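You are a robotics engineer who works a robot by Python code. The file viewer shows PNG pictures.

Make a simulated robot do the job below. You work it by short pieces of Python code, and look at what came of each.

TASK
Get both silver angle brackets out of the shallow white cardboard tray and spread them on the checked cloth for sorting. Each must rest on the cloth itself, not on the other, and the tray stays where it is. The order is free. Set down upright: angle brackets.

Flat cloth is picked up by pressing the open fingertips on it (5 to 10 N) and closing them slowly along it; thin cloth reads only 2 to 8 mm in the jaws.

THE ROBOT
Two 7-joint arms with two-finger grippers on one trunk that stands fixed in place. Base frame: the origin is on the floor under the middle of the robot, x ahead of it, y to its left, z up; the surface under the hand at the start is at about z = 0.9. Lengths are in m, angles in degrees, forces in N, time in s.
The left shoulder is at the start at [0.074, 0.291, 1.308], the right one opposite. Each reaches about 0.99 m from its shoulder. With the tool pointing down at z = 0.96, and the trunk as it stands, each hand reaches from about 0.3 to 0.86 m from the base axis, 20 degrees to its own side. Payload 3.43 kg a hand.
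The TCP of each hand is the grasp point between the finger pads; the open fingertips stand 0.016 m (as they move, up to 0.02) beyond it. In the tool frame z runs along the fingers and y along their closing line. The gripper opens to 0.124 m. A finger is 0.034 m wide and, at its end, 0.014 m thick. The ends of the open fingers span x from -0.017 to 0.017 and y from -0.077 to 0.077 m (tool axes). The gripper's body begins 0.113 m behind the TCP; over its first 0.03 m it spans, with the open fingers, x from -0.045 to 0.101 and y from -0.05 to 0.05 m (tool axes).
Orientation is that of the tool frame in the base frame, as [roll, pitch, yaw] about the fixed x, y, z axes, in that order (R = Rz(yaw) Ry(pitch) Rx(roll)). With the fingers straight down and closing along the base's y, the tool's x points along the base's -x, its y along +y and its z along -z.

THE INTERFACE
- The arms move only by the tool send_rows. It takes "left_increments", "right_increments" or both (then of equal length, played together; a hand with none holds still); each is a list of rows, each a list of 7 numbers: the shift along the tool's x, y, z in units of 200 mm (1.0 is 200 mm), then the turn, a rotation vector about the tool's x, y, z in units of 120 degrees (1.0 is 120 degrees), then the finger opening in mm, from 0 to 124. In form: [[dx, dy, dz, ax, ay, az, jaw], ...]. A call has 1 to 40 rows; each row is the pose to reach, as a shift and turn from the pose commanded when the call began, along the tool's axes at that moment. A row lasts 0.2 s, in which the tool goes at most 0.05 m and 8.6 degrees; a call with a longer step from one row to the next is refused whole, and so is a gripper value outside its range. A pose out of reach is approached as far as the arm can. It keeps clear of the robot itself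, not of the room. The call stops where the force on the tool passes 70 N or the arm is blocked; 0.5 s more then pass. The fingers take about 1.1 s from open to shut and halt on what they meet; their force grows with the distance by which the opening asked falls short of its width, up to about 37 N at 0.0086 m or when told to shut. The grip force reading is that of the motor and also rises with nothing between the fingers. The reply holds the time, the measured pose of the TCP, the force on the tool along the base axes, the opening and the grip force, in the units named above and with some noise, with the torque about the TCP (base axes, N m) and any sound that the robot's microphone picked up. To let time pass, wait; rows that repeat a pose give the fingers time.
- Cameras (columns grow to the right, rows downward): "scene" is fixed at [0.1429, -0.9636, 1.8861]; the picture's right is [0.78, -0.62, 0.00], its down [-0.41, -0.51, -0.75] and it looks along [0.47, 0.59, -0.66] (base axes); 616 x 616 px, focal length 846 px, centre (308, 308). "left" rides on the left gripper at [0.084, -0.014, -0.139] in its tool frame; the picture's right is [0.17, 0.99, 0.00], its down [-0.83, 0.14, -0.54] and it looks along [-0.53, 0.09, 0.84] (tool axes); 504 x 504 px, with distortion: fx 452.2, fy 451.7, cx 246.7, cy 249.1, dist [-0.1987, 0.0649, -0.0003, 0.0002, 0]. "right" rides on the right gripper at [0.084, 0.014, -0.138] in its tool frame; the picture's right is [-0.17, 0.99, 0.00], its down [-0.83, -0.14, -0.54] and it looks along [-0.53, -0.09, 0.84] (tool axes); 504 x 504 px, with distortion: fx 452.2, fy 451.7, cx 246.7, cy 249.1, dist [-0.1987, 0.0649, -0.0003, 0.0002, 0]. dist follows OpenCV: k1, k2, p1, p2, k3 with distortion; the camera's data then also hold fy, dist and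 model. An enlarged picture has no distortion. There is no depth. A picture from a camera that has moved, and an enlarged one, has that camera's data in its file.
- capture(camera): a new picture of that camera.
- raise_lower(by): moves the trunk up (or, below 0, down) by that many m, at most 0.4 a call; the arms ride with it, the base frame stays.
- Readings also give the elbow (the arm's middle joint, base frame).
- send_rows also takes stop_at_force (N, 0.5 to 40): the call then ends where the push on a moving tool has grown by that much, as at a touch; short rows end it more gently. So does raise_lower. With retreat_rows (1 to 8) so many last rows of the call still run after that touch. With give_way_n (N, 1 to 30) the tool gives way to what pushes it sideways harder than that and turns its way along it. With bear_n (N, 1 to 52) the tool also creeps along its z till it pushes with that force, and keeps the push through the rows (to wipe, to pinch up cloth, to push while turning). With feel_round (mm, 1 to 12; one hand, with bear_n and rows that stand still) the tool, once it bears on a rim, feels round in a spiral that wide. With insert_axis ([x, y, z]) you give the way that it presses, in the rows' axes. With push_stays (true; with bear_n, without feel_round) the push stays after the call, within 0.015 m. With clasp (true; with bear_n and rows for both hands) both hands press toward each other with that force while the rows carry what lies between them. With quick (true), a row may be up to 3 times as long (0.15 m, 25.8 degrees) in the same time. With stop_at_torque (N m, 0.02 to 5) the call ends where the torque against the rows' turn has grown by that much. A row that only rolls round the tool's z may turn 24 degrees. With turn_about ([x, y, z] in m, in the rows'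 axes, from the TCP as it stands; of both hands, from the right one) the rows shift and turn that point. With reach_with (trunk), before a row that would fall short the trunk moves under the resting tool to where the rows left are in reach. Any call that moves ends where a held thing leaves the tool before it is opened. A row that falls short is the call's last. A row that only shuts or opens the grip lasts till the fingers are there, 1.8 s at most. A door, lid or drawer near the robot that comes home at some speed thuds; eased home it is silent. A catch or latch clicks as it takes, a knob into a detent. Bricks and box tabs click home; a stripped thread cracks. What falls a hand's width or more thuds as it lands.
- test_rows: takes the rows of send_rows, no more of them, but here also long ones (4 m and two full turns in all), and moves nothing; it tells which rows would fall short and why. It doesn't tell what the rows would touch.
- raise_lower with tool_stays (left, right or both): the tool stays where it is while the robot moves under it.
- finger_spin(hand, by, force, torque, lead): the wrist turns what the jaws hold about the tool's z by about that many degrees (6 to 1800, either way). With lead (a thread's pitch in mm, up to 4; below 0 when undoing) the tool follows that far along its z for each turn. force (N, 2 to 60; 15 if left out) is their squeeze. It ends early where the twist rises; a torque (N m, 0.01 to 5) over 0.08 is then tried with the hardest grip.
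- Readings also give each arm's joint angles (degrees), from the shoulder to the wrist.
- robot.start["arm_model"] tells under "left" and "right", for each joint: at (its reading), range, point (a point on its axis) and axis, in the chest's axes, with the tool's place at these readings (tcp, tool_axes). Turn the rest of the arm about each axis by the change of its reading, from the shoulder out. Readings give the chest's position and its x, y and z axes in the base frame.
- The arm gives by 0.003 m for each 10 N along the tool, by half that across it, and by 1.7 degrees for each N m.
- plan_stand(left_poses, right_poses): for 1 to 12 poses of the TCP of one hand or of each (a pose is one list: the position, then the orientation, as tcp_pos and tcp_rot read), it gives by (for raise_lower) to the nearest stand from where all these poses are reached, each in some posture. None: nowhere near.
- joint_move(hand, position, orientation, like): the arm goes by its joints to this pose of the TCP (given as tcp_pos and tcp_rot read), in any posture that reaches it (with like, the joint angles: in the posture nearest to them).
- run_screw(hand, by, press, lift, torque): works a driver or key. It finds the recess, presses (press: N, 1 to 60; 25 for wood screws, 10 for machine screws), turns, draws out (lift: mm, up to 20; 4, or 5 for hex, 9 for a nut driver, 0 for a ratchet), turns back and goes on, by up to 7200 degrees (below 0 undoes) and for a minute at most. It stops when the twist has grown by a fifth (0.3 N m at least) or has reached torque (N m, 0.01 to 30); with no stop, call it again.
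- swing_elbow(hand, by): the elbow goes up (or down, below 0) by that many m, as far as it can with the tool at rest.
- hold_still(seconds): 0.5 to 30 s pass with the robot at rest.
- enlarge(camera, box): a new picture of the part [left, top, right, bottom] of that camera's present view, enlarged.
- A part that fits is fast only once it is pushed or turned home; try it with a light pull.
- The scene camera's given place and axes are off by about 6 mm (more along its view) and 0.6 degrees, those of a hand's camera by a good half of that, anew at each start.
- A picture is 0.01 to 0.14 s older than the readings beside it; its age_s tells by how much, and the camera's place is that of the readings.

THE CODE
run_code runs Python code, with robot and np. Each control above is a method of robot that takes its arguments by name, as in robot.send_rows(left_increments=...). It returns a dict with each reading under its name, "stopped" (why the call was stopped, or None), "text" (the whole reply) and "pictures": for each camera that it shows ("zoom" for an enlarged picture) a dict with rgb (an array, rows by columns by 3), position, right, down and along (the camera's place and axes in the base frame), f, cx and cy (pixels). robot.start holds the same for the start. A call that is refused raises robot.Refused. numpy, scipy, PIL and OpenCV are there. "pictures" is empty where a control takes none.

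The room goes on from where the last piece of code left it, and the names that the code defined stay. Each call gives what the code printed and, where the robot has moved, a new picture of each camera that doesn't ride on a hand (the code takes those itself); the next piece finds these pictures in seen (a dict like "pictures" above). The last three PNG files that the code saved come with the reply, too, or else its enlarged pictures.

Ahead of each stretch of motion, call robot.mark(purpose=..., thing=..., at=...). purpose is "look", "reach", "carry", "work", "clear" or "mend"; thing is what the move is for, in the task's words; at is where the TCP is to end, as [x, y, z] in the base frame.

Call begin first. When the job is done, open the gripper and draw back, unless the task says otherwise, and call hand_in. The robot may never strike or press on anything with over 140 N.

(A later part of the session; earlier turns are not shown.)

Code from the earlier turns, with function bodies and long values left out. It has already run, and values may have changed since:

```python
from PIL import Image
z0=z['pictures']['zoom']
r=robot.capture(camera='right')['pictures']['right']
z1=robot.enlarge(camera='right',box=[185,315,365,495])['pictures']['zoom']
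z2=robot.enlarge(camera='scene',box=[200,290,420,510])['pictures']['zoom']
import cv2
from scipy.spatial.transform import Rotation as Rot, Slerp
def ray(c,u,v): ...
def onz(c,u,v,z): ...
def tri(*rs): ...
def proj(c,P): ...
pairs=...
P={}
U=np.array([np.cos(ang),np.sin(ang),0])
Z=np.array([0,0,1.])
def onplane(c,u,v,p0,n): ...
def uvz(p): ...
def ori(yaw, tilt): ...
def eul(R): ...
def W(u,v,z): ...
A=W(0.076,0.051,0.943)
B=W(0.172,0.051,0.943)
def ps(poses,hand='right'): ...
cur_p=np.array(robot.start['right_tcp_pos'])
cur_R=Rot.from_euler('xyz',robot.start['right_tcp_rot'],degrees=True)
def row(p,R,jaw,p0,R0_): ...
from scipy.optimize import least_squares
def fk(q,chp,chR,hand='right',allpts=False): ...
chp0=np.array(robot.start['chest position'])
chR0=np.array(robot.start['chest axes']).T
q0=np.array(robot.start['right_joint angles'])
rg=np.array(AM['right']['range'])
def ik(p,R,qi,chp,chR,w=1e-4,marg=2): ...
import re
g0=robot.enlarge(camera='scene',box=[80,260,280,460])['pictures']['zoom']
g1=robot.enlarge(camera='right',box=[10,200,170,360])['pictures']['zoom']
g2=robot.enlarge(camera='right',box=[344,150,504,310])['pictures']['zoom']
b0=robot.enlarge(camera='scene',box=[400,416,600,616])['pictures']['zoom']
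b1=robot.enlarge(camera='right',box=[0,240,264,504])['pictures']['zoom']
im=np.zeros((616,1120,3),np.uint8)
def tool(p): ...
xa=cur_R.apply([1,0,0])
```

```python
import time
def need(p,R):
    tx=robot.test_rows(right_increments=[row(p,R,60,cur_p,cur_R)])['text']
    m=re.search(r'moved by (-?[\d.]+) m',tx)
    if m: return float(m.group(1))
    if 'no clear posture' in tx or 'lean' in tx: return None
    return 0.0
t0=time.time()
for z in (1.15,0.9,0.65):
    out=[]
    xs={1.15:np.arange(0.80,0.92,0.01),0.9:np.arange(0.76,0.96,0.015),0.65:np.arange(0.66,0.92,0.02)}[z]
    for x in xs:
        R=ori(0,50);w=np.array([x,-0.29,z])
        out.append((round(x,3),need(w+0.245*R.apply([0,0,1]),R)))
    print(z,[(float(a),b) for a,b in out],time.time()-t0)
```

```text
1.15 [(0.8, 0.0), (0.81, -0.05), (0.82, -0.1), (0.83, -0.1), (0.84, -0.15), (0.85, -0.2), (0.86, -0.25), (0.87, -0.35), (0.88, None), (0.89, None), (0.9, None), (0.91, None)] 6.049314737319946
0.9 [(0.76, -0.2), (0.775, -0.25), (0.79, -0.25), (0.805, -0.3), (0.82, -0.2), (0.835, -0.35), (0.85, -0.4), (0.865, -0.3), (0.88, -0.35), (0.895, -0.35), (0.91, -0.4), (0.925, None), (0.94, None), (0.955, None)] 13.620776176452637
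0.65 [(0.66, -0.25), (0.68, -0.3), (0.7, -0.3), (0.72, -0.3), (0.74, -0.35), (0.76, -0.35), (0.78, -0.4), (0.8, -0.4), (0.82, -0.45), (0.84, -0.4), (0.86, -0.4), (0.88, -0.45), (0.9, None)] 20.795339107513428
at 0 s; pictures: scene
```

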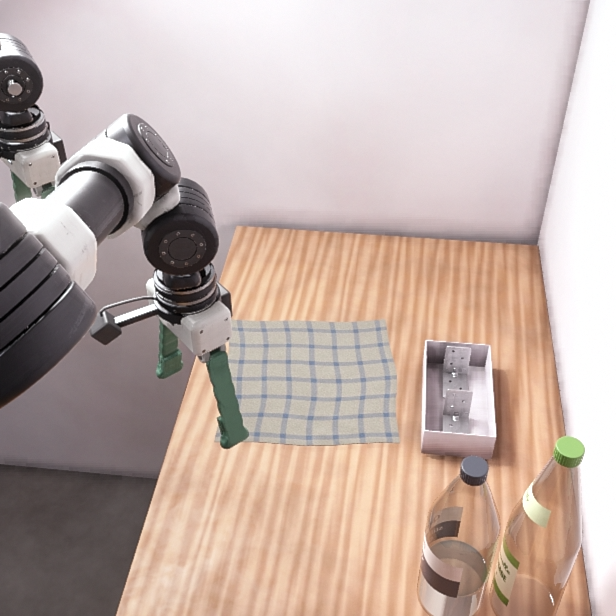

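```python
BOT=[(np.array([0.6415,-0.627]),1.165),(np.array([0.708,-0.692]),1.205)]
def bdist(p):
    o=9
    for c,h in BOT:
        zs=np.linspace(0.9,h,20);rr=np.interp(zs,[0.9,h-0.09,h-0.02,h],[0.044,0.044,0.018,0.018])
        o=min(o,np.min(np.hypot(np.linalg.norm(p[:2]-c)-rr,p[2]-zs)))
    return o
def clear(q,chp,chR):
    tp,TR,pts=fk(q,chp,chR,allpts=True);o=9;zm=9
    cam=tp+TR@np.array([0.09,0.014,-0.145])
    for a,b,rad in ((pts[1],pts[3],0.07),(pts[3],pts[4],0.06),(pts[4],pts[5],0.055),(pts[5],tp-0.11*TR[:,2],0.055),(cam,cam,0.025)):
        for t in np.linspace(0,1,8):
            p=a+(b-a)*t;o=min(o,bdist(p)-rad)
            if uvz(p)[1]>-0.375-rad: zm=min(zm,p[2]-rad-0.895)
    o=min(o,bdist(tp)-0.08)
    return round(o,3),round(zm,3)
def ik3(p,R,q3,qi,chp,chR):
    def f(q):
        tp,TR=fk(q,chp,chR)
        return np.r_[tp-p,0.3*Rot.from_matrix(TR@R.as_matrix().T).as_rotvec(),0.01*np.radians(q[2]-q3)]
    qi=np.array(qi,float);qi[2]=q3
    o=least_squares(f,qi,bounds=(rg[:,0],rg[:,1]),max_nfev=100);return o.x,np.linalg.norm(o.fun[:6])
chRe=Rot.from_euler('y',40,degrees=True).as_matrix();chpe=np.array([0.125,0,1.018])
for nm,p,R in (('A25',A,ori(44.6,25)),('A30',A,ori(44.6,30)),('B38',B,ori(44.6,38)),('cA',W(0.10,-0.2,0.945),ori(44.6,25)),('cB',W(0.22,-0.14,0.945),ori(44.6,38))):
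    for q3 in (-90,-115,-140):
        q,e=ik3(p,R,q3,[130,30,-120,40,0,50,90],chpe,chRe);print(nm,np.round(q),round(e,4),clear(q,chpe,chRe),fk(q,chpe,chRe,allpts=True)[2][3])
for p in ([0.76,-0.42,1.33],[0.82,-0.44,1.33],[0.70,-0.38,1.25]):
  for q3 in (-60,-90,-115,-140):
    q,e=ik3(np.array(p),ori(44.6,25),q3,[130,30,-120,40,0,50,90],chp0,chR0)
    path=[q0+(q-q0)*t for t in np.linspace(0,1,21)]
    T=np.array([fk(x,chp0,chR0)[0] for x in path]);d=(T[-1]-T[0])/np.linalg.norm(T[-1]-T[0])
    print(p,np.round(q),round(e,4),'dev',np.max(np.linalg.norm(np.cross(T-T[0],d),axis=1)).round(3),'minz',T[:,2].min().round(3),min(clear(x,chp0,chR0)[0] for x in path),T[[5,10,15]].round(2).tolist())
```

```text
A25 [ 158.   20. -146.   28.  -59.   67.   70.] 0.0016 (np.float64(0.091), np.float64(0.092)) [ 0.4781 -0.4044  1.1541]
A25 [ 158.   20. -147.   28.  -58.   67.   71.] 0.0009 (np.float64(0.091), np.float64(0.092)) [ 0.4783 -0.404   1.154 ]
A25 [ 158.   20. -147.   28.  -58.   67.   71.] 0.0005 (np.float64(0.091), np.float64(0.093)) [ 0.4784 -0.4037  1.154 ]
A30 [ 156.   24. -130.   26.  -69.   56.   60.] 0.0018 (np.float64(0.083), np.float64(0.088)) [ 0.4747 -0.423   1.1462]
A30 [ 156.   23. -132.   27.  -68.   57.   61.] 0.0007 (np.float64(0.084), np.float64(0.088)) [ 0.4747 -0.4223  1.1468]
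A30 [ 152.   17. -140.   13.  -73.   69.   54.] 0.0 (np.float64(0.084), np.float64(0.088)) [ 0.4961 -0.3851  1.1222]
B38 [ 151.   18. -133.   20.  -46.   62.   80.] 0.0013 (np.float64(0.133), np.float64(0.079)) [ 0.4976 -0.3848  1.1178]
B38 [ 151.   17. -134.   20.  -45.   63.   81.] 0.0006 (np.float64(0.133), np.float64(0.079)) [ 0.4979 -0.3843  1.1173]
B38 [ 155.   22. -140.   32.  -30.   60.   96.] 0.0 (np.float64(0.116), np.float64(0.08)) [ 0.4823 -0.4128  1.1367]
cA [157.  40. -90.  93. -81.  17. 105.] 0.0 (np.float64(0.146), np.float64(0.095)) [ 0.4222 -0.5127  1.1485]
cA [ 170.   38. -111.   96.  -65.   25.  110.] 0.0 (np.float64(0.189), np.float64(0.095)) [ 0.393  -0.5069  1.2019]
cA [ 170.   38. -111.   96.  -65.   25.  110.] 0.0002 (np.float64(0.189), np.float64(0.095)) [ 0.393  -0.5068  1.2019]
cB [150.  32. -90.  73. -66.  13.  94.] 0.0 (np.float64(0.131), np.float64(0.082)) [ 0.4634 -0.4678  1.1213]
cB [ 162.   31. -115.   77.  -47.   24.  105.] 0.0 (np.float64(0.168), np.float64(0.082)) [ 0.4403 -0.4624  1.1777]
cB [ 170.   27. -132.   80.  -31.   29.  116.] 0.0001 (np.float64(0.192), np.float64(0.082)) [ 0.425  -0.4447  1.216 ]
[0.76, -0.42, 1.33] [ 155.   21. -147.   34.  -69.   68.   65.] 0.005 dev 0.213 minz 1.014 -0.028 [[0.45, -0.56, 1.16], [0.52, -0.5, 1.03], [0.64, -0.37, 1.04]]
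[0.76, -0.42, 1.33] [ 155.   21. -147.   34.  -69.   68.   65.] 0.005 dev 0.213 minz 1.014 -0.028 [[0.45, -0.56, 1.16], [0.52, -0.5, 1.03], [0.64, -0.37, 1.04]]
[0.76, -0.42, 1.33] [ 155.   21. -147.   34.  -69.   68.   65.] 0.005 dev 0.213 minz 1.014 -0.028 [[0.45, -0.56, 1.16], [0.52, -0.5, 1.03], [0.64, -0.37, 1.04]]
[0.76, -0.42, 1.33] [ 155.   21. -147.   34.  -69.   68.   65.] 0.005 dev 0.213 minz 1.014 -0.028 [[0.45, -0.56, 1.16], [0.52, -0.5, 1.03], [0.64, -0.37, 1.04]]
[0.82, -0.44, 1.33] [ 150.   20. -147.   28.  -58.   67.   72.] 0.0388 dev 0.242 minz 0.988 -0.047 [[0.46, -0.56, 1.16], [0.54, -0.52, 1.02], [0.67, -0.4, 1.01]]
[0.82, -0.44, 1.33] [ 150.   20. -147.   28.  -58.   67.   72.] 0.0388 dev 0.242 minz 0.988 -0.047 [[0.46, -0.56, 1.16], [0.54, -0.52, 1.02], [0.67, -0.4, 1.01]]
[0.82, -0.44, 1.33] [ 150.   20. -147.   28.  -58.   67.   72.] 0.0388 dev 0.242 minz 0.988 -0.047 [[0.46, -0.56, 1.16], [0.54, -0.52, 1.02], [0.67, -0.4, 1.01]]
[0.82, -0.44, 1.33] [ 150.   20. -147.   28.  -58.   67.   72.] 0.0388 dev 0.242 minz 0.988 -0.047 [[0.46, -0.56, 1.16], [0.54, -0.52, 1.02], [0.67, -0.4, 1.01]]
[0.7, -0.38, 1.25] [145.  43. -98.  68. -84.  23.  74.] 0.0006 dev 0.205 minz 1.115 0.027 [[0.46, -0.55, 1.21], [0.51, -0.56, 1.13], [0.62, -0.44, 1.13]]
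[0.7, -0.38, 1.25] [145.  43. -98.  68. -84.  23.  74.] 0.0001 dev 0.205 minz 1.115 0.027 [[0.46, -0.55, 1.21], [0.51, -0.56, 1.13], [0.62, -0.44, 1.13]]
[0.7, -0.38, 1.25] [ 153.   42. -115.   72.  -73.   32.   80.] 0.0 dev 0.186 minz 1.107 0.049 [[0.46, -0.54, 1.2], [0.51, -0.52, 1.12], [0.62, -0.4, 1.12]]
[0.7, -0.38, 1.25] [ 165.   38. -140.   78.  -51.   42.   92.] 0.0 dev 0.156 minz 1.097 0.077 [[0.45, -0.52, 1.18], [0.52, -0.46, 1.11], [0.62, -0.32, 1.11]]
at 0 s; pictures: none, as the robot has not moved
```

```python
def pathinfo(q):
    path=[q0+(q-q0)*t for t in np.linspace(0,1,21)]
    T=np.array([fk(x,chp0,chR0)[0] for x in path]);d=(T[-1]-T[0])/np.linalg.norm(T[-1]-T[0])
    tt=np.clip((T-T[0])@d,0,np.linalg.norm(T[-1]-T[0]))
    return 'dev',float(np.max(np.linalg.norm(T-T[0]-tt[:,None]*d,axis=1)).round(3)),'minz',float(T[:,2].min().round(3)),'bot',float(min(clear(x,chp0,chR0)[0] for x in path)),T[[5,10,15]].round(2).tolist()
for p in ([0.74,-0.36,1.34],[0.70,-0.33,1.34],[0.72,-0.28,1.36],[0.66,-0.33,1.34],[0.74,-0.33,1.40]):
  for q3 in (-105,-120,-135):
    q,e=ik3(np.array(p),ori(44.6,35),q3,[150,30,-120,70,-50,40,90],chp0,chR0)
    print(p,np.round(q),round(e,4),*pathinfo(q))
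def ikj(p,R,j,val,qi,chp,chR):
    def f(q):
        tp,TR=fk(q,chp,chR)
        return np.r_[tp-p,0.3*Rot.from_matrix(TR@R.as_matrix().T).as_rotvec(),0.01*np.radians(q[j]-val)]
    qi=np.array(qi,float);qi[j]=val
    o=least_squares(f,qi,bounds=(rg[:,0],rg[:,1]),max_nfev=100);return o.x,np.linalg.norm(o.fun[:6])
for nm,p,R in (('A35',A,ori(44.6,35)),('A35up',A+0.075*Z,ori(44.6,35)),('B38',B,ori(44.6,38)),('B38up',B+0.07*Z-0.04*U,ori(44.6,38))):
    for v in (-70,-40,-10,20):
        q,e=ikj(p,R,4,v,[150,25,-135,40,0,70,90],chpe,chRe);print(nm,np.round(q),round(e,4),np.array(clear(q,chpe,chRe)))
```

```text
[0.74, -0.36, 1.34] [ 152.   37. -105.   56.  -78.   34.   73.] 0.0 dev 0.207 minz 1.139 bot 0.02 [[0.47, -0.55, 1.22], [0.54, -0.55, 1.15], [0.66, -0.42, 1.17]]
[0.74, -0.36, 1.34] [ 159.   37. -120.   61.  -66.   42.   81.] 0.0 dev 0.185 minz 1.134 bot 0.042 [[0.47, -0.54, 1.21], [0.54, -0.52, 1.14], [0.66, -0.38, 1.16]]
[0.74, -0.36, 1.34] [ 165.   35. -135.   67.  -50.   48.   92.] 0.0 dev 0.164 minz 1.129 bot 0.061 [[0.46, -0.53, 1.2], [0.55, -0.48, 1.13], [0.66, -0.34, 1.16]]
[0.7, -0.33, 1.34] [ 156.   43. -105.   74.  -73.   31.   86.] 0.0 dev 0.183 minz 1.166 bot 0.059 [[0.46, -0.53, 1.22], [0.53, -0.52, 1.17], [0.63, -0.39, 1.2]]
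[0.7, -0.33, 1.34] [ 164.   42. -120.   77.  -62.   37.   92.] 0.0 dev 0.165 minz 1.16 bot 0.074 [[0.46, -0.53, 1.21], [0.53, -0.49, 1.16], [0.63, -0.35, 1.2]]
[0.7, -0.33, 1.34] [ 170.   39. -133.   80.  -49.   42.   99.] 0.0 dev 0.151 minz 1.156 bot 0.087 [[0.46, -0.52, 1.2], [0.54, -0.46, 1.16], [0.63, -0.31, 1.19]]
[0.72, -0.28, 1.36] [ 156.   36. -105.   69.  -72.   32.   89.] 0.0 dev 0.18 minz 1.163 bot 0.055 [[0.47, -0.53, 1.22], [0.54, -0.51, 1.16], [0.66, -0.35, 1.2]]
[0.72, -0.28, 1.36] [ 163.   35. -120.   73.  -60.   39.   96.] 0.0 dev 0.161 minz 1.159 bot 0.073 [[0.47, -0.52, 1.21], [0.55, -0.47, 1.16], [0.65, -0.31, 1.2]]
[0.72, -0.28, 1.36] [ 170.   32. -135.   76.  -44.   45.  106.] 0.0 dev 0.143 minz 1.155 bot 0.088 [[0.47, -0.51, 1.2], [0.55, -0.43, 1.15], [0.65, -0.27, 1.2]]
[0.66, -0.33, 1.34] [ 159.   49. -105.   85.  -73.   30.   92.] 0.0 dev 0.172 minz 1.178 bot 0.08 [[0.45, -0.53, 1.22], [0.51, -0.51, 1.18], [0.6, -0.39, 1.22]]
[0.66, -0.33, 1.34] [ 168.   47. -120.   87.  -62.   35.   96.] 0.0 dev 0.158 minz 1.176 bot 0.095 [[0.45, -0.52, 1.21], [0.51, -0.48, 1.18], [0.61, -0.35, 1.21]]
[0.66, -0.33, 1.34] [ 170.   46. -124.   88.  -59.   36.   98.] 0.0001 dev 0.154 minz 1.174 bot 0.098 [[0.45, -0.52, 1.21], [0.52, -0.47, 1.17], [0.61, -0.34, 1.21]]
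[0.74, -0.33, 1.4] [ 156.   28. -108.   43.  -84.   40.   68.] 0.0001 dev 0.213 minz 1.134 bot 0.017 [[0.47, -0.56, 1.22], [0.55, -0.54, 1.14], [0.68, -0.39, 1.18]]
[0.74, -0.33, 1.4] [ 161.   29. -120.   50.  -73.   48.   77.] 0.0 dev 0.19 minz 1.134 bot 0.04 [[0.47, -0.55, 1.21], [0.55, -0.51, 1.14], [0.68, -0.36, 1.18]]
[0.74, -0.33, 1.4] [ 167.   29. -135.   59.  -54.   55.   91.] 0.0 dev 0.165 minz 1.137 bot 0.053 [[0.47, -0.53, 1.2], [0.56, -0.47, 1.14], [0.67, -0.32, 1.18]]
A35 [ 156.   31. -116.   34.  -70.   45.   59.] 0.0 [0.067 0.083]
A35 [ 165.   34. -140.   51.  -40.   53.   86.] 0.0 [0.06  0.083]
A35 [ 167.   33. -147.   54.  -29.   55.   95.] 0.0002 [0.055 0.083]
A35 [ 167.   33. -147.   54.  -29.   55.   95.] 0.0005 [0.055 0.083]
A35up [ 157.   17. -147.   12.  -65.   79.   62.] 0.0002 [0.079 0.103]
A35up [ 168.   28. -146.   41.  -40.   65.   88.] 0.0 [0.079 0.124]
A35up [ 169.   28. -147.   42.  -38.   65.   90.] 0.0005 [0.079 0.124]
A35up [ 169.   28. -147.   42.  -38.   65.   90.] 0.001 [0.079 0.125]
B38 [ 148.   14. -136.   10.  -48.   68.   77.] 0.0009 [0.144 0.079]
B38 [ 153.   19. -136.   26.  -40.   61.   86.] 0.0 [0.125 0.08 ]
B38 [ 157.   22. -147.   37.  -17.   60.  107.] 0.0001 [0.106 0.08 ]
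B38 [ 157.   23. -147.   37.  -17.   60.  107.] 0.0004 [0.106 0.08 ]
B38up [ 154.   15. -144.   10.  -52.   77.   76.] 0.0007 [0.13  0.096]
B38up [ 161.   22. -142.   29.  -40.   67.   88.] 0.0 [0.117 0.111]
B38up [ 164.   24. -147.   37.  -26.   65.  101.] 0.0003 [0.104 0.116]
B38up [ 164.   24. -147.   37.  -26.   65.  101.] 0.0007 [0.103 0.116]
at 0 s; pictures: none, as the robot has not moved
```

```python
wp=np.array([0.70,-0.34,1.33]);Rw=ori(44.6,35)
q,e=ik3(wp,Rw,-127,[150,30,-120,70,-50,40,90],chp0,chR0);print(q,e,pathinfo(q))
def show(o):
    global last
    last=o
    print('t',o['time_s'],'stopped',o['stopped'])
    for k in ('right_tcp_pos','right_tcp_rot','right_force','right_moment','right_opening','right_grasp_force','right_joint angles','right_elbow','chest position'): print('  ',k,o.get(k))
robot.mark(purpose='reach',thing='near silver angle bracket',at=[float(x) for x in A])
o=robot.joint_move(hand='right',position=list(map(float,wp)),orientation=[float(x) for x in eul(Rw)],like=[float(x) for x in q]);show(o)
if o['stopped'] is None and np.abs(np.array(o['right_joint angles'])-q).max()<25:
    o=robot.raise_lower(by=-0.25);last=o;print(o['text'])
```

```text
[ 166.3142   42.1304 -127.       79.1916  -55.4912   39.2665   94.4475] 7.834849565294893e-11 ('dev', 0.159, 'minz', 1.154, 'bot', 0.079, [[0.46, -0.52, 1.21], [0.53, -0.48, 1.16], [0.63, -0.34, 1.19]])
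t 9.2 stopped None
   right_tcp_pos [0.6997, -0.34, 1.3308]
   right_tcp_rot [-179.9, 35.0, -135.3]
   right_force [0.1, -0.1, 0.3]
   right_moment [-0.01, -0.01, 0.0]
   right_opening 0.124
   right_grasp_force 0.1
   right_joint angles [161.2, 43.5, -116.8, 76.9, -64.4, 35.4, 89.5]
   right_elbow [0.2942, -0.5384, 1.5063]
   chest position [0.0567, -0.0007, 1.3163]
time_s: 12.8
left_tcp_pos: [0.4332, -0.0227, 0.9623]
left_tcp_rot: [-179.8, 0.2, 180.0]
left_force: [-0.2, -0.5, 0.3]
left_moment: [0.02, -0.01, -0.02]
left_opening: 0.1239
left_grasp_force: 0.1
left_joint angles: [164.0, 1.0, -85.5, 107.1, -83.4, 33.8, -160.5]
left_elbow: [0.4386, 0.2666, 1.2838]
right_tcp_pos: [0.6993, -0.3392, 1.0821]
right_tcp_rot: [-179.8, 34.8, -135.4]
right_force: [-1.3, -0.3, 0.7]
right_moment: [0.01, 0.0, 0.02]
right_opening: 0.124
right_grasp_force: 0.0
right_joint angles: [160.7, 51.5, -85.9, 85.4, -83.9, 21.5, 87.8]
right_elbow: [0.3477, -0.5734, 1.1994]
trunk travel left (down, up): [-0.213, 0.378]
chest position: [0.1058, 0.0002, 1.0756]
chest axes: [[0.7687, -0.0001, -0.6396], [0.0, 1.0, -0.0001], [0.6396, 0.0001, 0.7687]]
at 13 s; pictures: scene
```

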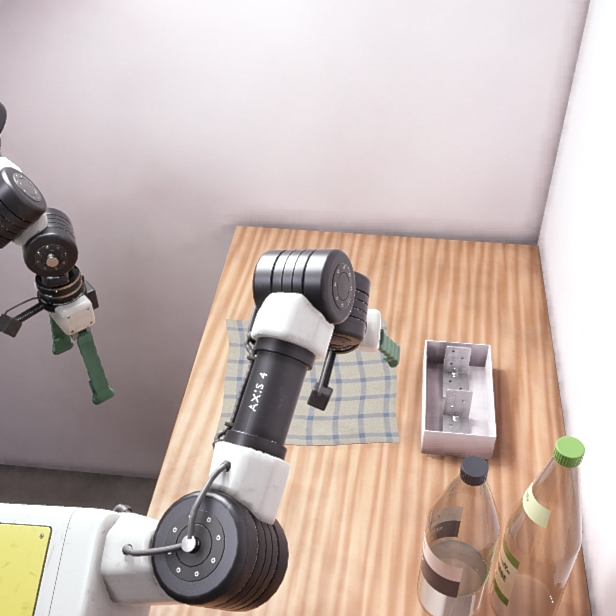

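```python
def state():
    return np.array(last['right_tcp_pos']),Rot.from_euler('xyz',last['right_tcp_rot'],degrees=True)
def chest(): return np.array(last['chest position']),np.array(last['chest axes']).T
from scipy.special import comb
def bez(ctrl,n,ease=True):
    ctrl=np.array(ctrl);m=len(ctrl)-1;t=np.linspace(0,1,400)
    C=sum(comb(m,i)*((1-t)**(m-i)*t**i)[:,None]*ctrl[i] for i in range(m+1))
    L=np.r_[0,np.cumsum(np.linalg.norm(np.diff(C,axis=0),axis=1))]
    x=np.arange(1,n+1)/n;sx=(1-np.cos(np.pi*x))/2*0.75+0.25*x if ease else x
    return np.array([np.interp(sx*L[-1],L,C[:,k]) for k in range(3)]).T,sx
def mk(p0,Ra,ctrl,Rb,j0,j1,n):
    pts,sx=bez([p0]+list(ctrl),n);sl=Slerp([0,1],Rot.concatenate([Ra,Rb]))
    return [(p,sl(min(1,x)),j0+(j1-j0)*x) for p,x in zip(pts,sx)]
def rows(path,p0,Ra): return [[float(v) for v in row(p,R,j,p0,Ra)] for p,R,j in path]
chp,chR=chest()
p0,Ra=state()
RA=ori(44.6,32)
preA=W(0.066,0.051,1.005)
path=mk(p0,Ra,[W(0.04,-0.02,1.07),preA],RA,124,58,10)
print(robot.test_rows(right_increments=rows(path+[(A,RA,58),(A+0.075*Z,RA,58),(W(0.14,-0.1,1.02),RA,58),(W(0.17,-0.245,1.0),RA,58),(W(0.17,-0.245,0.943),RA,58),(W(0.16,-0.245,1.0),RA,58),(W(0.14,0.051,1.0),ori(44.6,40),58),(B,ori(44.6,40),58)],p0,Ra))['text'])
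qc=np.array(last['right_joint angles'])
for nm,p,R in [('p%d'%i,path[i][0],path[i][1]) for i in (3,5,7,9)]+[('A',A,RA),('B40',B,ori(44.6,40)),('cA',W(0.17,-0.245,0.943),RA)]:
    for v in (-83,-60,-40):
        q,e=ikj(p,R,4,v,[158,35,-115,50,0,40,80],chp,chR);print(nm,np.round(q),round(e,4),np.array(clear(q,chp,chR)))
c=robot.capture(camera='right')['pictures']['right'];Image.fromarray(c['rgb']).save('r.png')
```

```text
every row is in reach
p3 [160.  44. -94.  65. -83.  25.  73.] 0.0 [0.098 0.162]
p3 [ 170.   44. -114.   70.  -70.   35.   80.] 0.0001 [0.098 0.176]
p3 [ 170.   44. -114.   70.  -70.   35.   80.] 0.0003 [0.098 0.176]
p5 [ 158.   36. -100.   44.  -83.   30.   59.] 0.0 [0.074 0.163]
p5 [ 169.   36. -128.   56.  -60.   46.   78.] 0.0 [0.074 0.179]
p5 [ 170.   36. -131.   58.  -57.   47.   80.] 0.0003 [0.074 0.181]
p7 [ 153.   18. -137.   11.  -77.   68.   49.] 0.0002 [0.069 0.151]
p7 [ 161.   29. -132.   39.  -60.   55.   70.] 0.0 [0.069 0.163]
p7 [ 167.   30. -144.   49.  -40.   58.   88.] 0.0 [0.069 0.163]
p9 [ 151.   17. -144.   11.  -65.   74.   60.] 0.0006 [0.072 0.144]
p9 [ 155.   23. -138.   24.  -60.   64.   66.] 0.0 [0.072 0.148]
p9 [ 162.   28. -145.   40.  -40.   61.   86.] 0.0 [0.072 0.148]
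A [ 146.   19. -129.   11.  -70.   60.   53.] 0.0004 [0.081 0.086]
A [ 151.   27. -126.   31.  -60.   51.   65.] 0.0 [0.081 0.086]
A [ 157.   30. -139.   44.  -40.   53.   84.] 0.0 [0.075 0.086]
B40 [ 142.   15. -131.   10.  -43.   63.   78.] 0.0018 [0.137 0.076]
B40 [ 142.   15. -132.   10.  -41.   64.   80.] 0.0009 [0.136 0.076]
B40 [ 142.   16. -132.   12.  -40.   63.   81.] 0.0 [0.134 0.076]
cA [135.  33. -69.  92. -83.  -3. 105.] 0.0 [0.128 0.086]
cA [ 155.   35. -101.   96.  -60.   10.  113.] 0.0 [0.172 0.086]
cA [ 169.   30. -125.   99.  -40.   17.  122.] 0.0 [0.223 0.086]
at 13 s; pictures: scene, r.png
```

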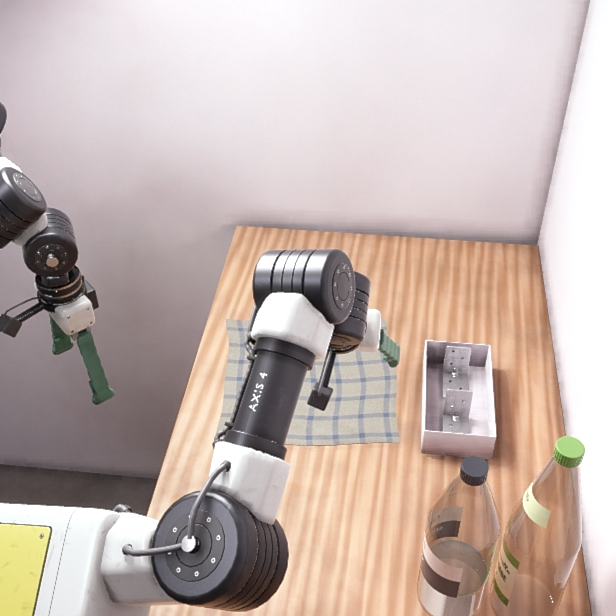

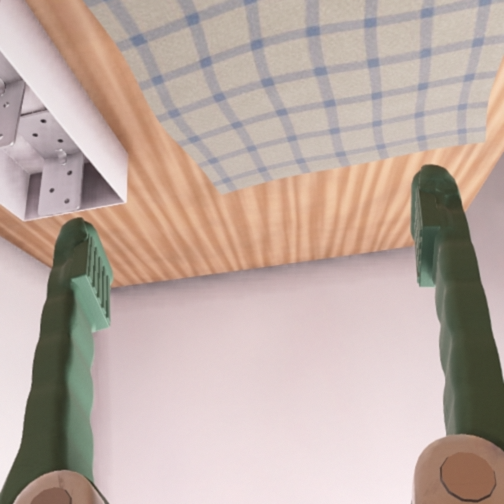

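```python
z3=robot.enlarge(camera='right',box=[0,70,160,230])['pictures']['zoom']
Image.fromarray(z3['rgb']).resize((1008,1008),Image.LANCZOS).save('z3.png')
robot.mark(purpose='reach',thing='near silver angle bracket',at=[float(x) for x in A])
o=robot.send_rows(right_increments=rows(path,p0,Ra));show(o)
c4=robot.capture(camera='right')['pictures']['right']
Image.fromarray(c4['rgb']).resize((1008,1008),Image.LANCZOS).save('r.png')
for k in P: print(k,2*proj(c4,P[k]),2*proj(z3,P[k]))
zs=robot.enlarge(camera='scene',box=[380,290,560,470])['pictures']['zoom'];Image.fromarray(zs['rgb']).save('zs.png')
```

```text
t 15.7 stopped None
   right_tcp_pos [0.8601, -0.4298, 1.003]
   right_tcp_rot [179.6, 32.4, -135.6]
   right_force [-0.7, 0.1, 0.3]
   right_moment [-0.02, 0.04, -0.02]
   right_opening 0.0571
   right_grasp_force 0.0
   right_joint angles [155.1, 22.8, -137.1, 23.5, -60.8, 64.3, 65.2]
   right_elbow [0.4612, -0.416, 1.1936]
   chest position [0.1078, 0.0001, 1.0753]
rimNL [ 743.8561 -101.8093] [-118.7842 -262.9135]
rimNR [93.3113 28.5057] [-1178.9576   -42.7122]
rimFR [384.6453 509.0201] [183.0137 907.213 ]
rimFL [686.9802 464.4442] [793.4337 811.7408]
botNL [ 672.3234 -242.8482] [ -26.9594 -644.9611]
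botNR [ 133.0803 -127.0427] [-1016.0882  -422.2957]
A_h1 [517.9362 264.89  ] [  6.8965 401.13  ]
A_h2 [441.1577 229.5466] [-104.2841  328.1572]
A_h3 [506.1199 172.2406] [ 41.5918 209.1877]
A_b [402.6709   7.6823] [-283.8556 -130.518 ]
A_b2 [485.1953  45.8659] [-57.8172 -55.5224]
B_h1 [553.7581 459.495 ] [448.3223 796.7953]
B_h2 [498.2864 428.7478] [354.4982 733.9015]
B_h3 [542.664  382.3776] [460.3076 636.8128]
B_b [471.7706 275.3683] [241.0631 408.3403]
B_b2 [528.968  294.8032] [399.0989 449.2363]
cloth [ 831.3791 -181.1857] [ 390.9472 -551.4008]
at 16 s; pictures: scene, z3.png, r.png, zs.png
```

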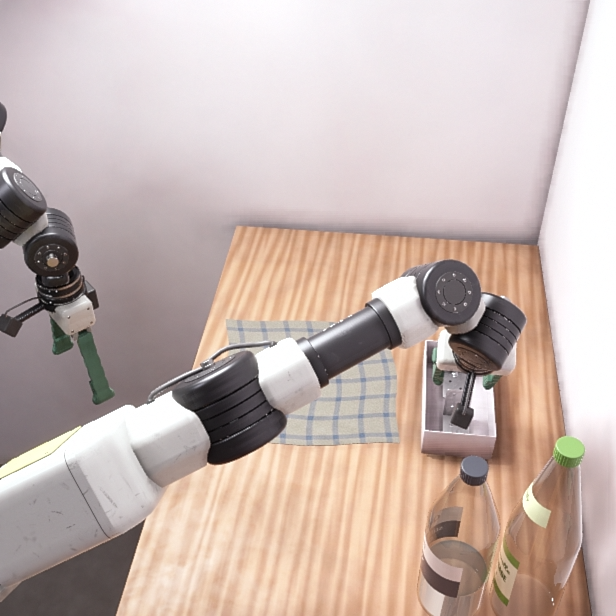

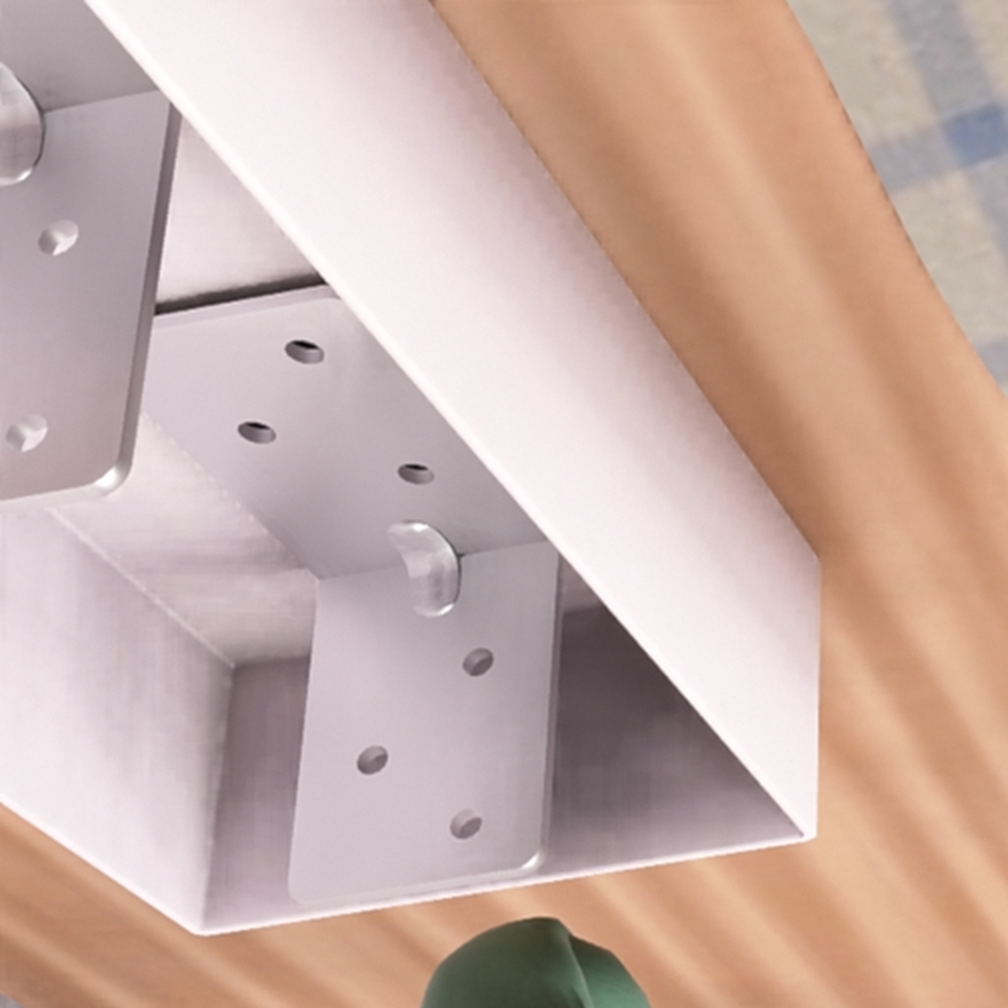

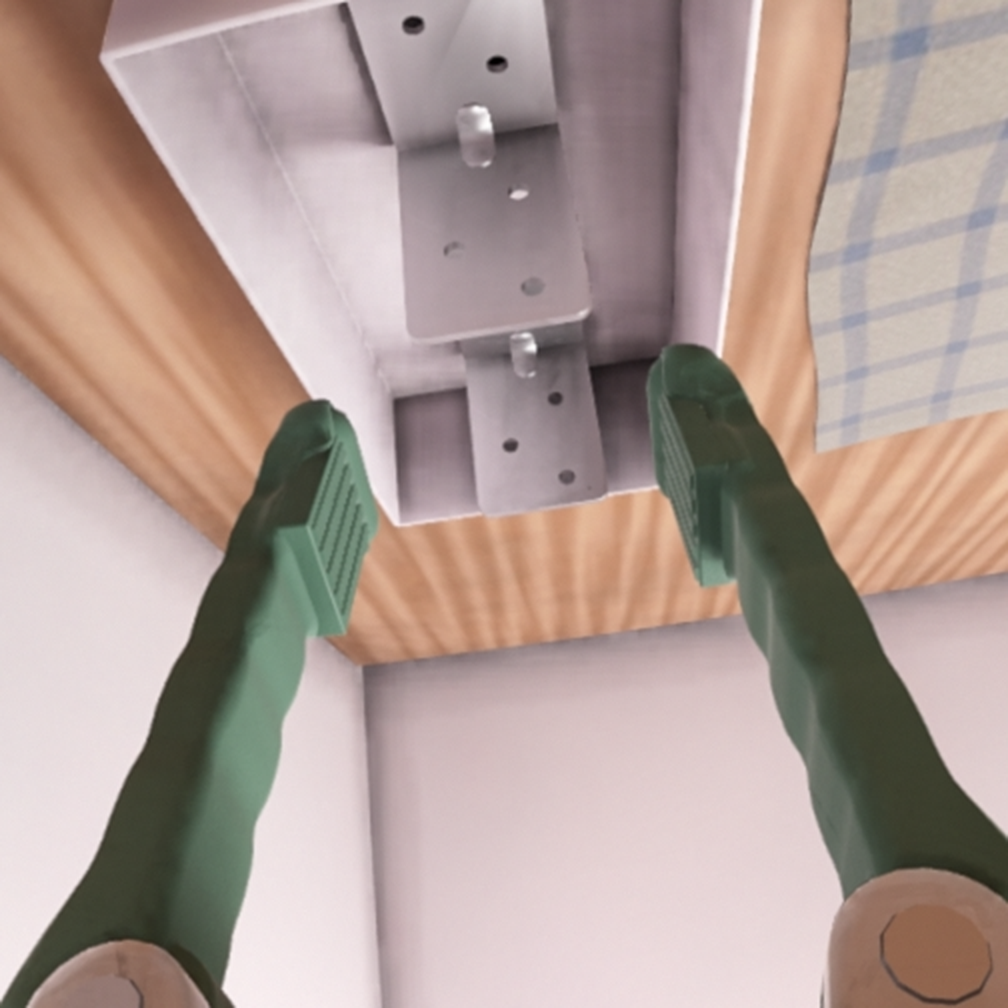

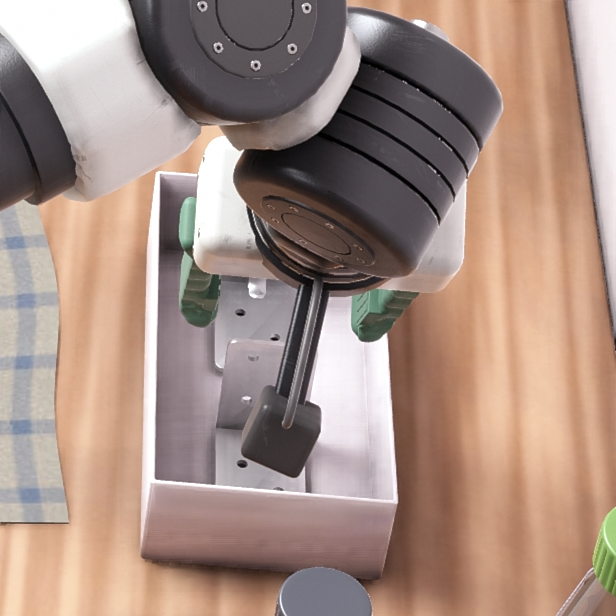

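```python
obs=[]
for k,(a,b) in pairs.items():
    obs+= [(k,z0,'s',np.array(a)/2),(k,z1,'h',np.array(b)/2)]
for k,a in {'rimFR':(200,936),'rimFL':(815,837),'A_h1':(26,432),'A_h3':(58,237),'B_h1':(465,824),'B_h2':(372,759),'B_h3':(478,661),'B_b':(256,432),'B_b2':(415,473)}.items(): obs.append((k,z3,'h',np.array(a)/2))
for k,a in {'rimNR':(104,55),'rimFR':(397,526),'A_h1':(532,286),'A_h2':(454,249),'A_h3':(518,191),'A_b':(414,24),'A_b2':(497,63),'B_h1':(567,477),'B_h2':(511,445),'B_h3':(556,398)}.items(): obs.append((k,c4,'h',np.array(a)/2))
def adj(c,d):
    M=np.array([c['right'],c['down'],c['along']]).T;M2=M@Rot.from_rotvec(d[3:]).as_matrix()
    o={k:v for k,v in c.items() if k!='rgb'};o.update(position=c['position']+M@d[:3],right=M2[:,0],down=M2[:,1],along=M2[:,2]);return o
keys=list(P);p4,R4=state()
sym=[(g1,(256,230),g2,(236,240),cur_p,cur_R),(g1,(325,384),g2,(219,418),cur_p,cur_R),(c4,(305/2,527/2),c4,(694/2,466/2),p4,R4),(c4,(346/2,631/2),c4,(699/2,585/2),p4,R4)]
def res(x):
    ds,dh=x[:6],x[6:12];X=x[12:12+3*len(keys)].reshape(-1,3);F=x[12+3*len(keys):].reshape(-1,3);r_=[]
    for k,c,t,uv in obs: r_+=list((proj(adj(c,ds if t=='s' else dh),X[keys.index(k)])-uv)/c['f']/(0.0004 if t=='s' else 0.002))
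    for (ca,a,cb,b,pp,RR),f in zip(sym,F):
        r_+=list((proj(adj(ca,dh),pp+RR.apply(f*[1,-1,1]))-a)/ca['f']/0.004)+list((proj(adj(cb,dh),pp+RR.apply(f))-b)/cb['f']/0.004)
    return np.r_[r_,ds[:3]/0.005,ds[3:]/0.007,dh[:3]/0.003,dh[3:]/0.004]
x0=np.r_[np.zeros(12),np.array([P[k] for k in keys]).ravel(),[.01,.05,-.025,-.01,.05,-.025,.01,.03,-.025,-.01,.03,-.025]]
so=least_squares(res,x0,x_scale=0.001);ds,dh=so.x[:6],so.x[6:12]
print(ds,dh,np.sqrt(np.mean(so.fun**2)),so.x[-12:].reshape(-1,3))
P2=dict(zip(keys,so.x[12:12+3*len(keys)].reshape(-1,3)))
for k in keys: print(k,uvz(P2[k]),uvz(P2[k])-uvz(P[k]))
print(uvz(p4))
```

```text
[-0.0007  0.0011 -0.0051  0.0026 -0.0044 -0.0061] [ 0.0029 -0.0017 -0.0024 -0.006  -0.0009 -0.0021] 0.3494531844869887 [[-0.0174  0.0726  0.0179]
 [-0.0446  0.0696  0.0123]
 [-0.0143  0.0412  0.0182]
 [-0.0486  0.0416  0.0225]]
rimNL [-0.0005 -0.0046  0.9508] [-0.0005 -0.0046  0.0052]
rimNR [0.0008 0.0979 0.9506] [ 0.0002 -0.0046  0.0054]
rimFR [0.1932 0.096  0.9516] [-0.003  -0.007   0.0086]
rimFL [ 0.1921 -0.0067  0.9511] [-0.0033 -0.0065  0.0078]
botNL [ 0.0001 -0.0045  0.9001] [-0.0005 -0.0044  0.0056]
botNR [0.0007 0.0984 0.901 ] [-0.     -0.0046  0.0057]
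A_h1 [0.074  0.0381 0.9543] [-0.0009 -0.0053  0.006 ]
A_h2 [0.0739 0.0539 0.9409] [-0.0009 -0.0053  0.0063]
A_h3 [0.074  0.038  0.9265] [-0.0008 -0.005   0.0061]
A_b [0.0392 0.054  0.907 ] [-0.0009 -0.0049  0.0065]
A_b2 [0.0535 0.0381 0.9067] [-0.0006 -0.0049  0.0062]
B_h1 [0.1677 0.0369 0.9549] [-0.0029 -0.0063  0.0079]
B_h2 [0.1679 0.0528 0.9411] [-0.0024 -0.0063  0.0078]
B_h3 [0.1677 0.0369 0.9268] [-0.0026 -0.0063  0.008 ]
B_b [0.1338 0.0532 0.9064] [-0.0019 -0.0059  0.0074]
B_b2 [0.148  0.0372 0.9063] [-0.0021 -0.006   0.0076]
cloth [ 0.0154 -0.0367  0.9002] [-0.0008 -0.0045  0.0059]
[0.0667 0.0519 1.003 ]
at 16 s; pictures: none, as the robot has not moved
```

```python
def res2(x): return np.r_[res(x),(x[-12:].reshape(-1,3)[:,0]-[.011,-.011,.011,-.011])/0.002]
so=least_squares(res2,x0,x_scale=0.001);ds,dh=so.x[:6],so.x[6:12]
print(ds,dh,np.sqrt(np.mean(so.fun**2)),so.x[-12:].reshape(-1,3))
P2=dict(zip(keys,so.x[12:12+3*len(keys)].reshape(-1,3)))
a=uvz((P2['A_h1']+P2['A_h2'])/2);b=uvz((P2['B_h1']+P2['B_h2'])/2);print(a,b,P2['cloth'],P2['botNL'])
assert abs(a[1]-0.046)<0.003 and abs(a[2]-0.9476)<0.004
A=W(a[0]+0.002,a[1],a[2]-0.003);B=W(b[0]+0.001,b[1],b[2]-0.003)
robot.mark(purpose='reach',thing='near silver angle bracket',at=[float(x) for x in A])
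cmd_p,cmd_R=p4,R4
path=mk(cmd_p,cmd_R,[A+0.035*Z-0.003*U,A],RA,58,58,5)
o=robot.send_rows(right_increments=rows(path,cmd_p,cmd_R));show(o);print(A,uvz(state()[0]))
c5=robot.capture(camera='right')['pictures']['right']
Image.fromarray(c5['rgb']).resize((1008,1008),Image.LANCZOS).save('r.png')
zs=robot.enlarge(camera='scene',box=[380,290,560,470])['pictures']['zoom'];Image.fromarray(zs['rgb']).save('zs.png')
```

```text
[-0.0001  0.0024 -0.0078  0.0032 -0.002  -0.007 ] [-0.0013 -0.0007 -0.0047 -0.0076 -0.0009 -0.0019] 0.39083501434139173 [[ 0.0105  0.0531 -0.0267]
 [-0.0108  0.0517 -0.0291]
 [ 0.0114  0.031  -0.0233]
 [-0.0116  0.0305 -0.0234]]
[0.0718 0.0501 0.9494] [0.1658 0.049  0.9499] [ 0.7627 -0.4071  0.9018] [ 0.7744 -0.4409  0.9019]
Traceback (most recent call last):
  File "code17", line 6, in <module>
    assert abs(a[1]-0.046)<0.003 and abs(a[2]-0.9476)<0.004
           ^^^^^^^^^^^^^^^^^^^^^^^^^^^^^^^^^^^^^^^^^^^^^^^^
AssertionError
at 16 s; pictures: none, as the robot has not moved
```

```python
zt=robot.enlarge(camera='scene',box=[410,330,520,440])['pictures']['zoom']
im=cv2.resize(zt['rgb'],None,fx=2,fy=2,interpolation=cv2.INTER_CUBIC);cs=adj(zt,ds)
im2=cv2.resize(c4['rgb'],None,fx=2,fy=2,interpolation=cv2.INTER_CUBIC);ch=adj(c4,dh)
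for sg in (-1,1):
    for zz in (0.012,):
        pts=[p4+R4.apply([x,sg*y,zz]) for x,y in ((-.017,.0286),(.017,.0286),(.017,.043),(-.017,.043))]
        cv2.polylines(im,[np.array([2*proj(cs,p) for p in pts]).astype(np.int32)],True,(255,0,0),1)
        cv2.polylines(im2,[np.array([2*proj(ch,p) for p in pts]).astype(np.int32)],True,(255,0,0),1)
Image.fromarray(im).save('zs.png');Image.fromarray(im2).save('r.png')
```

```text
at 16 s; pictures: zs.png, r.png
```

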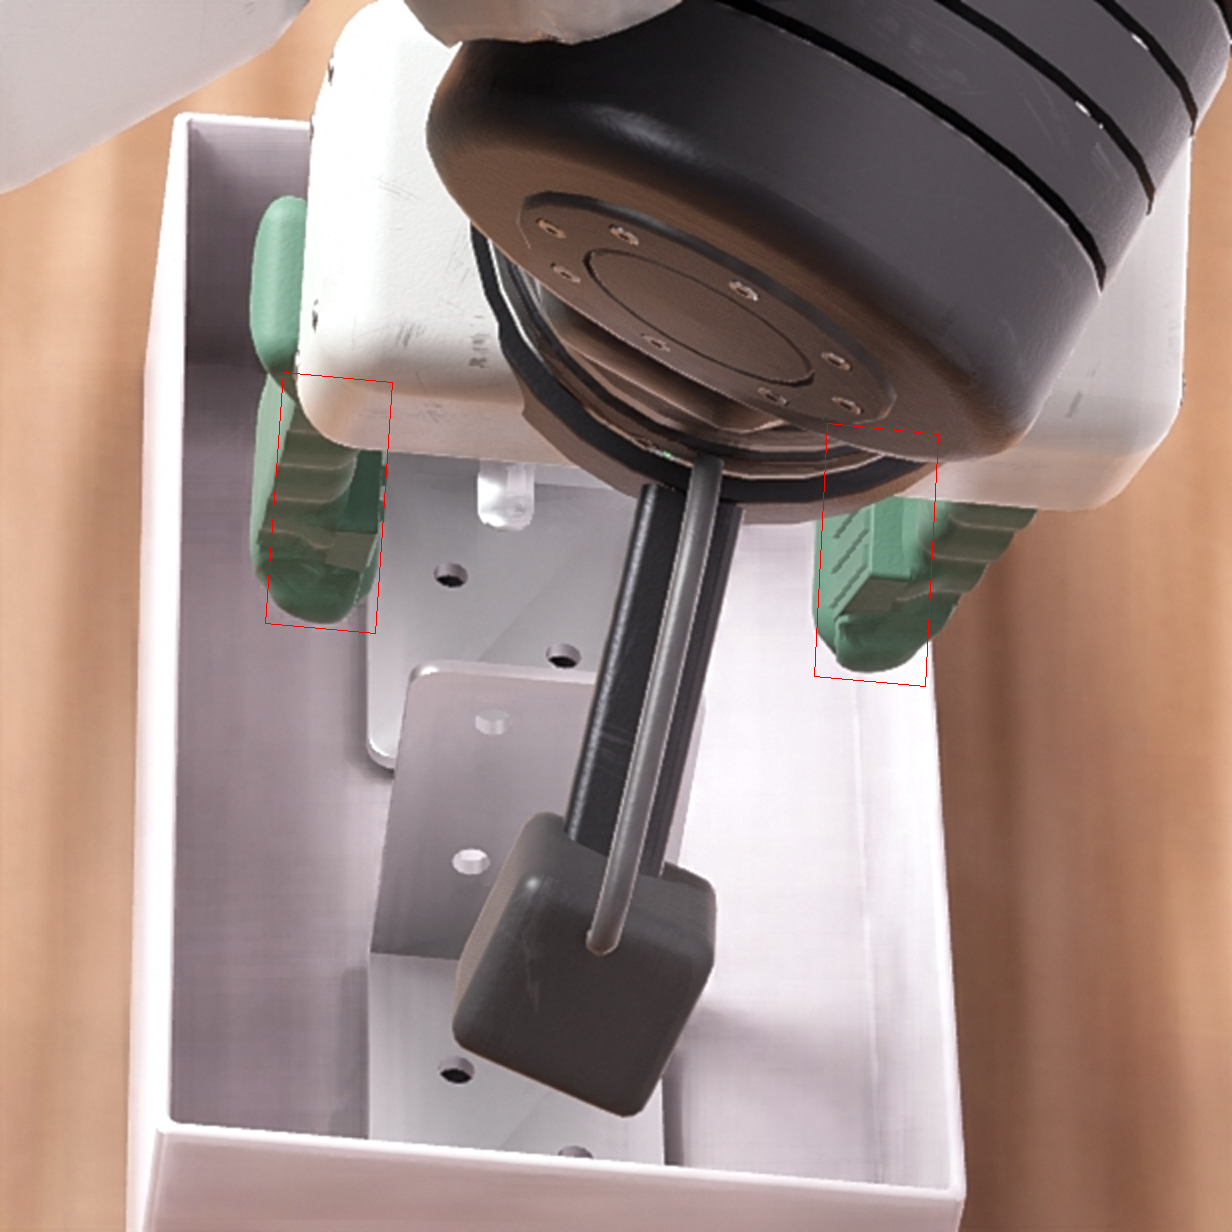

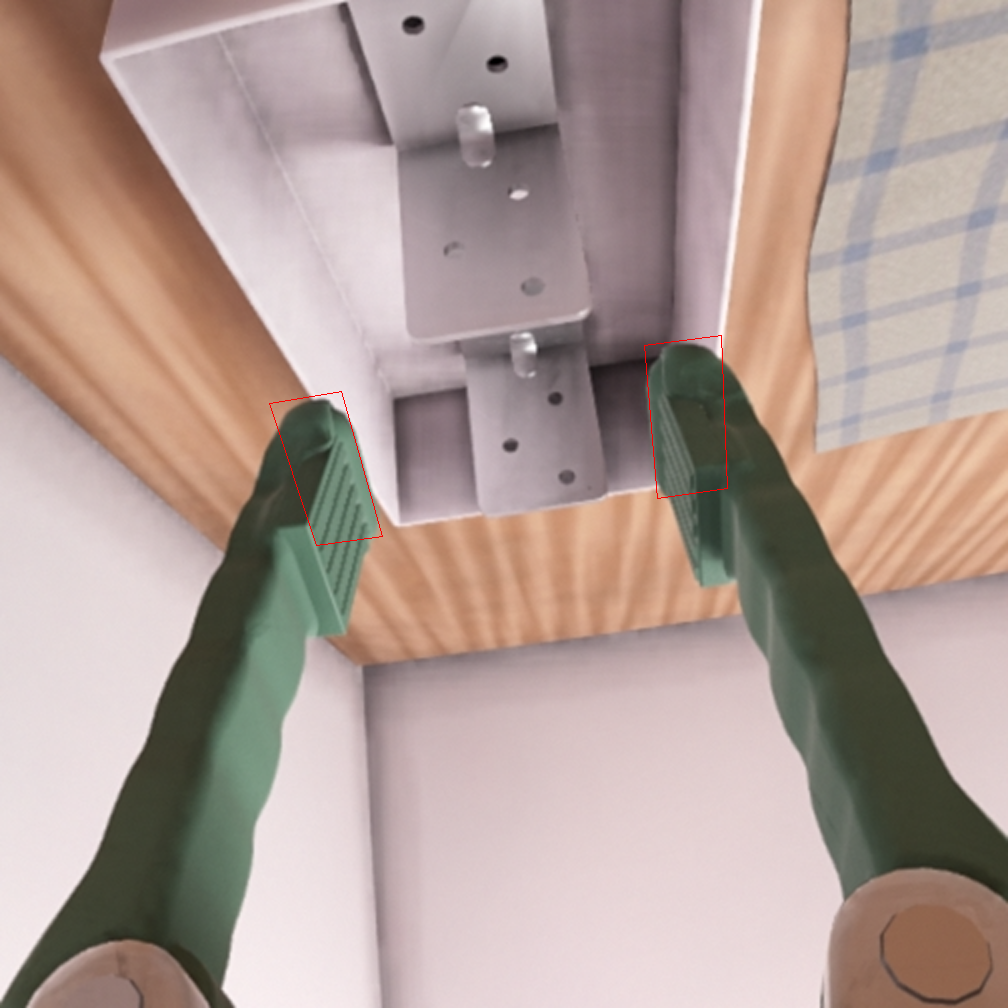

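```python
A=W(a[0]+0.002,a[1],0.946);B=W(b[0]+0.001,b[1],0.947)
robot.mark(purpose='reach',thing='near silver angle bracket',at=[float(x) for x in A])
path=mk(p4,R4,[A+0.035*Z-0.003*U,A],RA,53,53,5)
o=robot.send_rows(right_increments=rows(path,p4,R4));show(o);print(uvz(A),uvz(state()[0]))
def look(box=[380,290,560,470]):
    c=robot.capture(camera='right')['pictures']['right']
    Image.fromarray(c['rgb']).resize((1008,1008),Image.LANCZOS).save('r.png')
    zs=robot.enlarge(camera='scene',box=box)['pictures']['zoom'];Image.fromarray(zs['rgb']).save('zs.png')
    return c,zs
c5,zs=look()
```

```text
t 16.9 stopped None
   right_tcp_pos [0.8644, -0.4233, 0.9457]
   right_tcp_rot [-179.9, 31.9, -135.2]
   right_force [0.0, 0.2, -0.8]
   right_moment [0.01, 0.02, 0.01]
   right_opening 0.053
   right_grasp_force 0.0
   right_joint angles [150.0, 26.4, -121.2, 27.0, -66.7, 48.6, 58.6]
   right_elbow [0.4629, -0.4372, 1.1692]
   chest position [0.1079, 0.0001, 1.0752]
[0.0738 0.0501 0.946 ] [0.0744 0.0503 0.9457]
at 17 s; pictures: scene, r.png, zs.png
```

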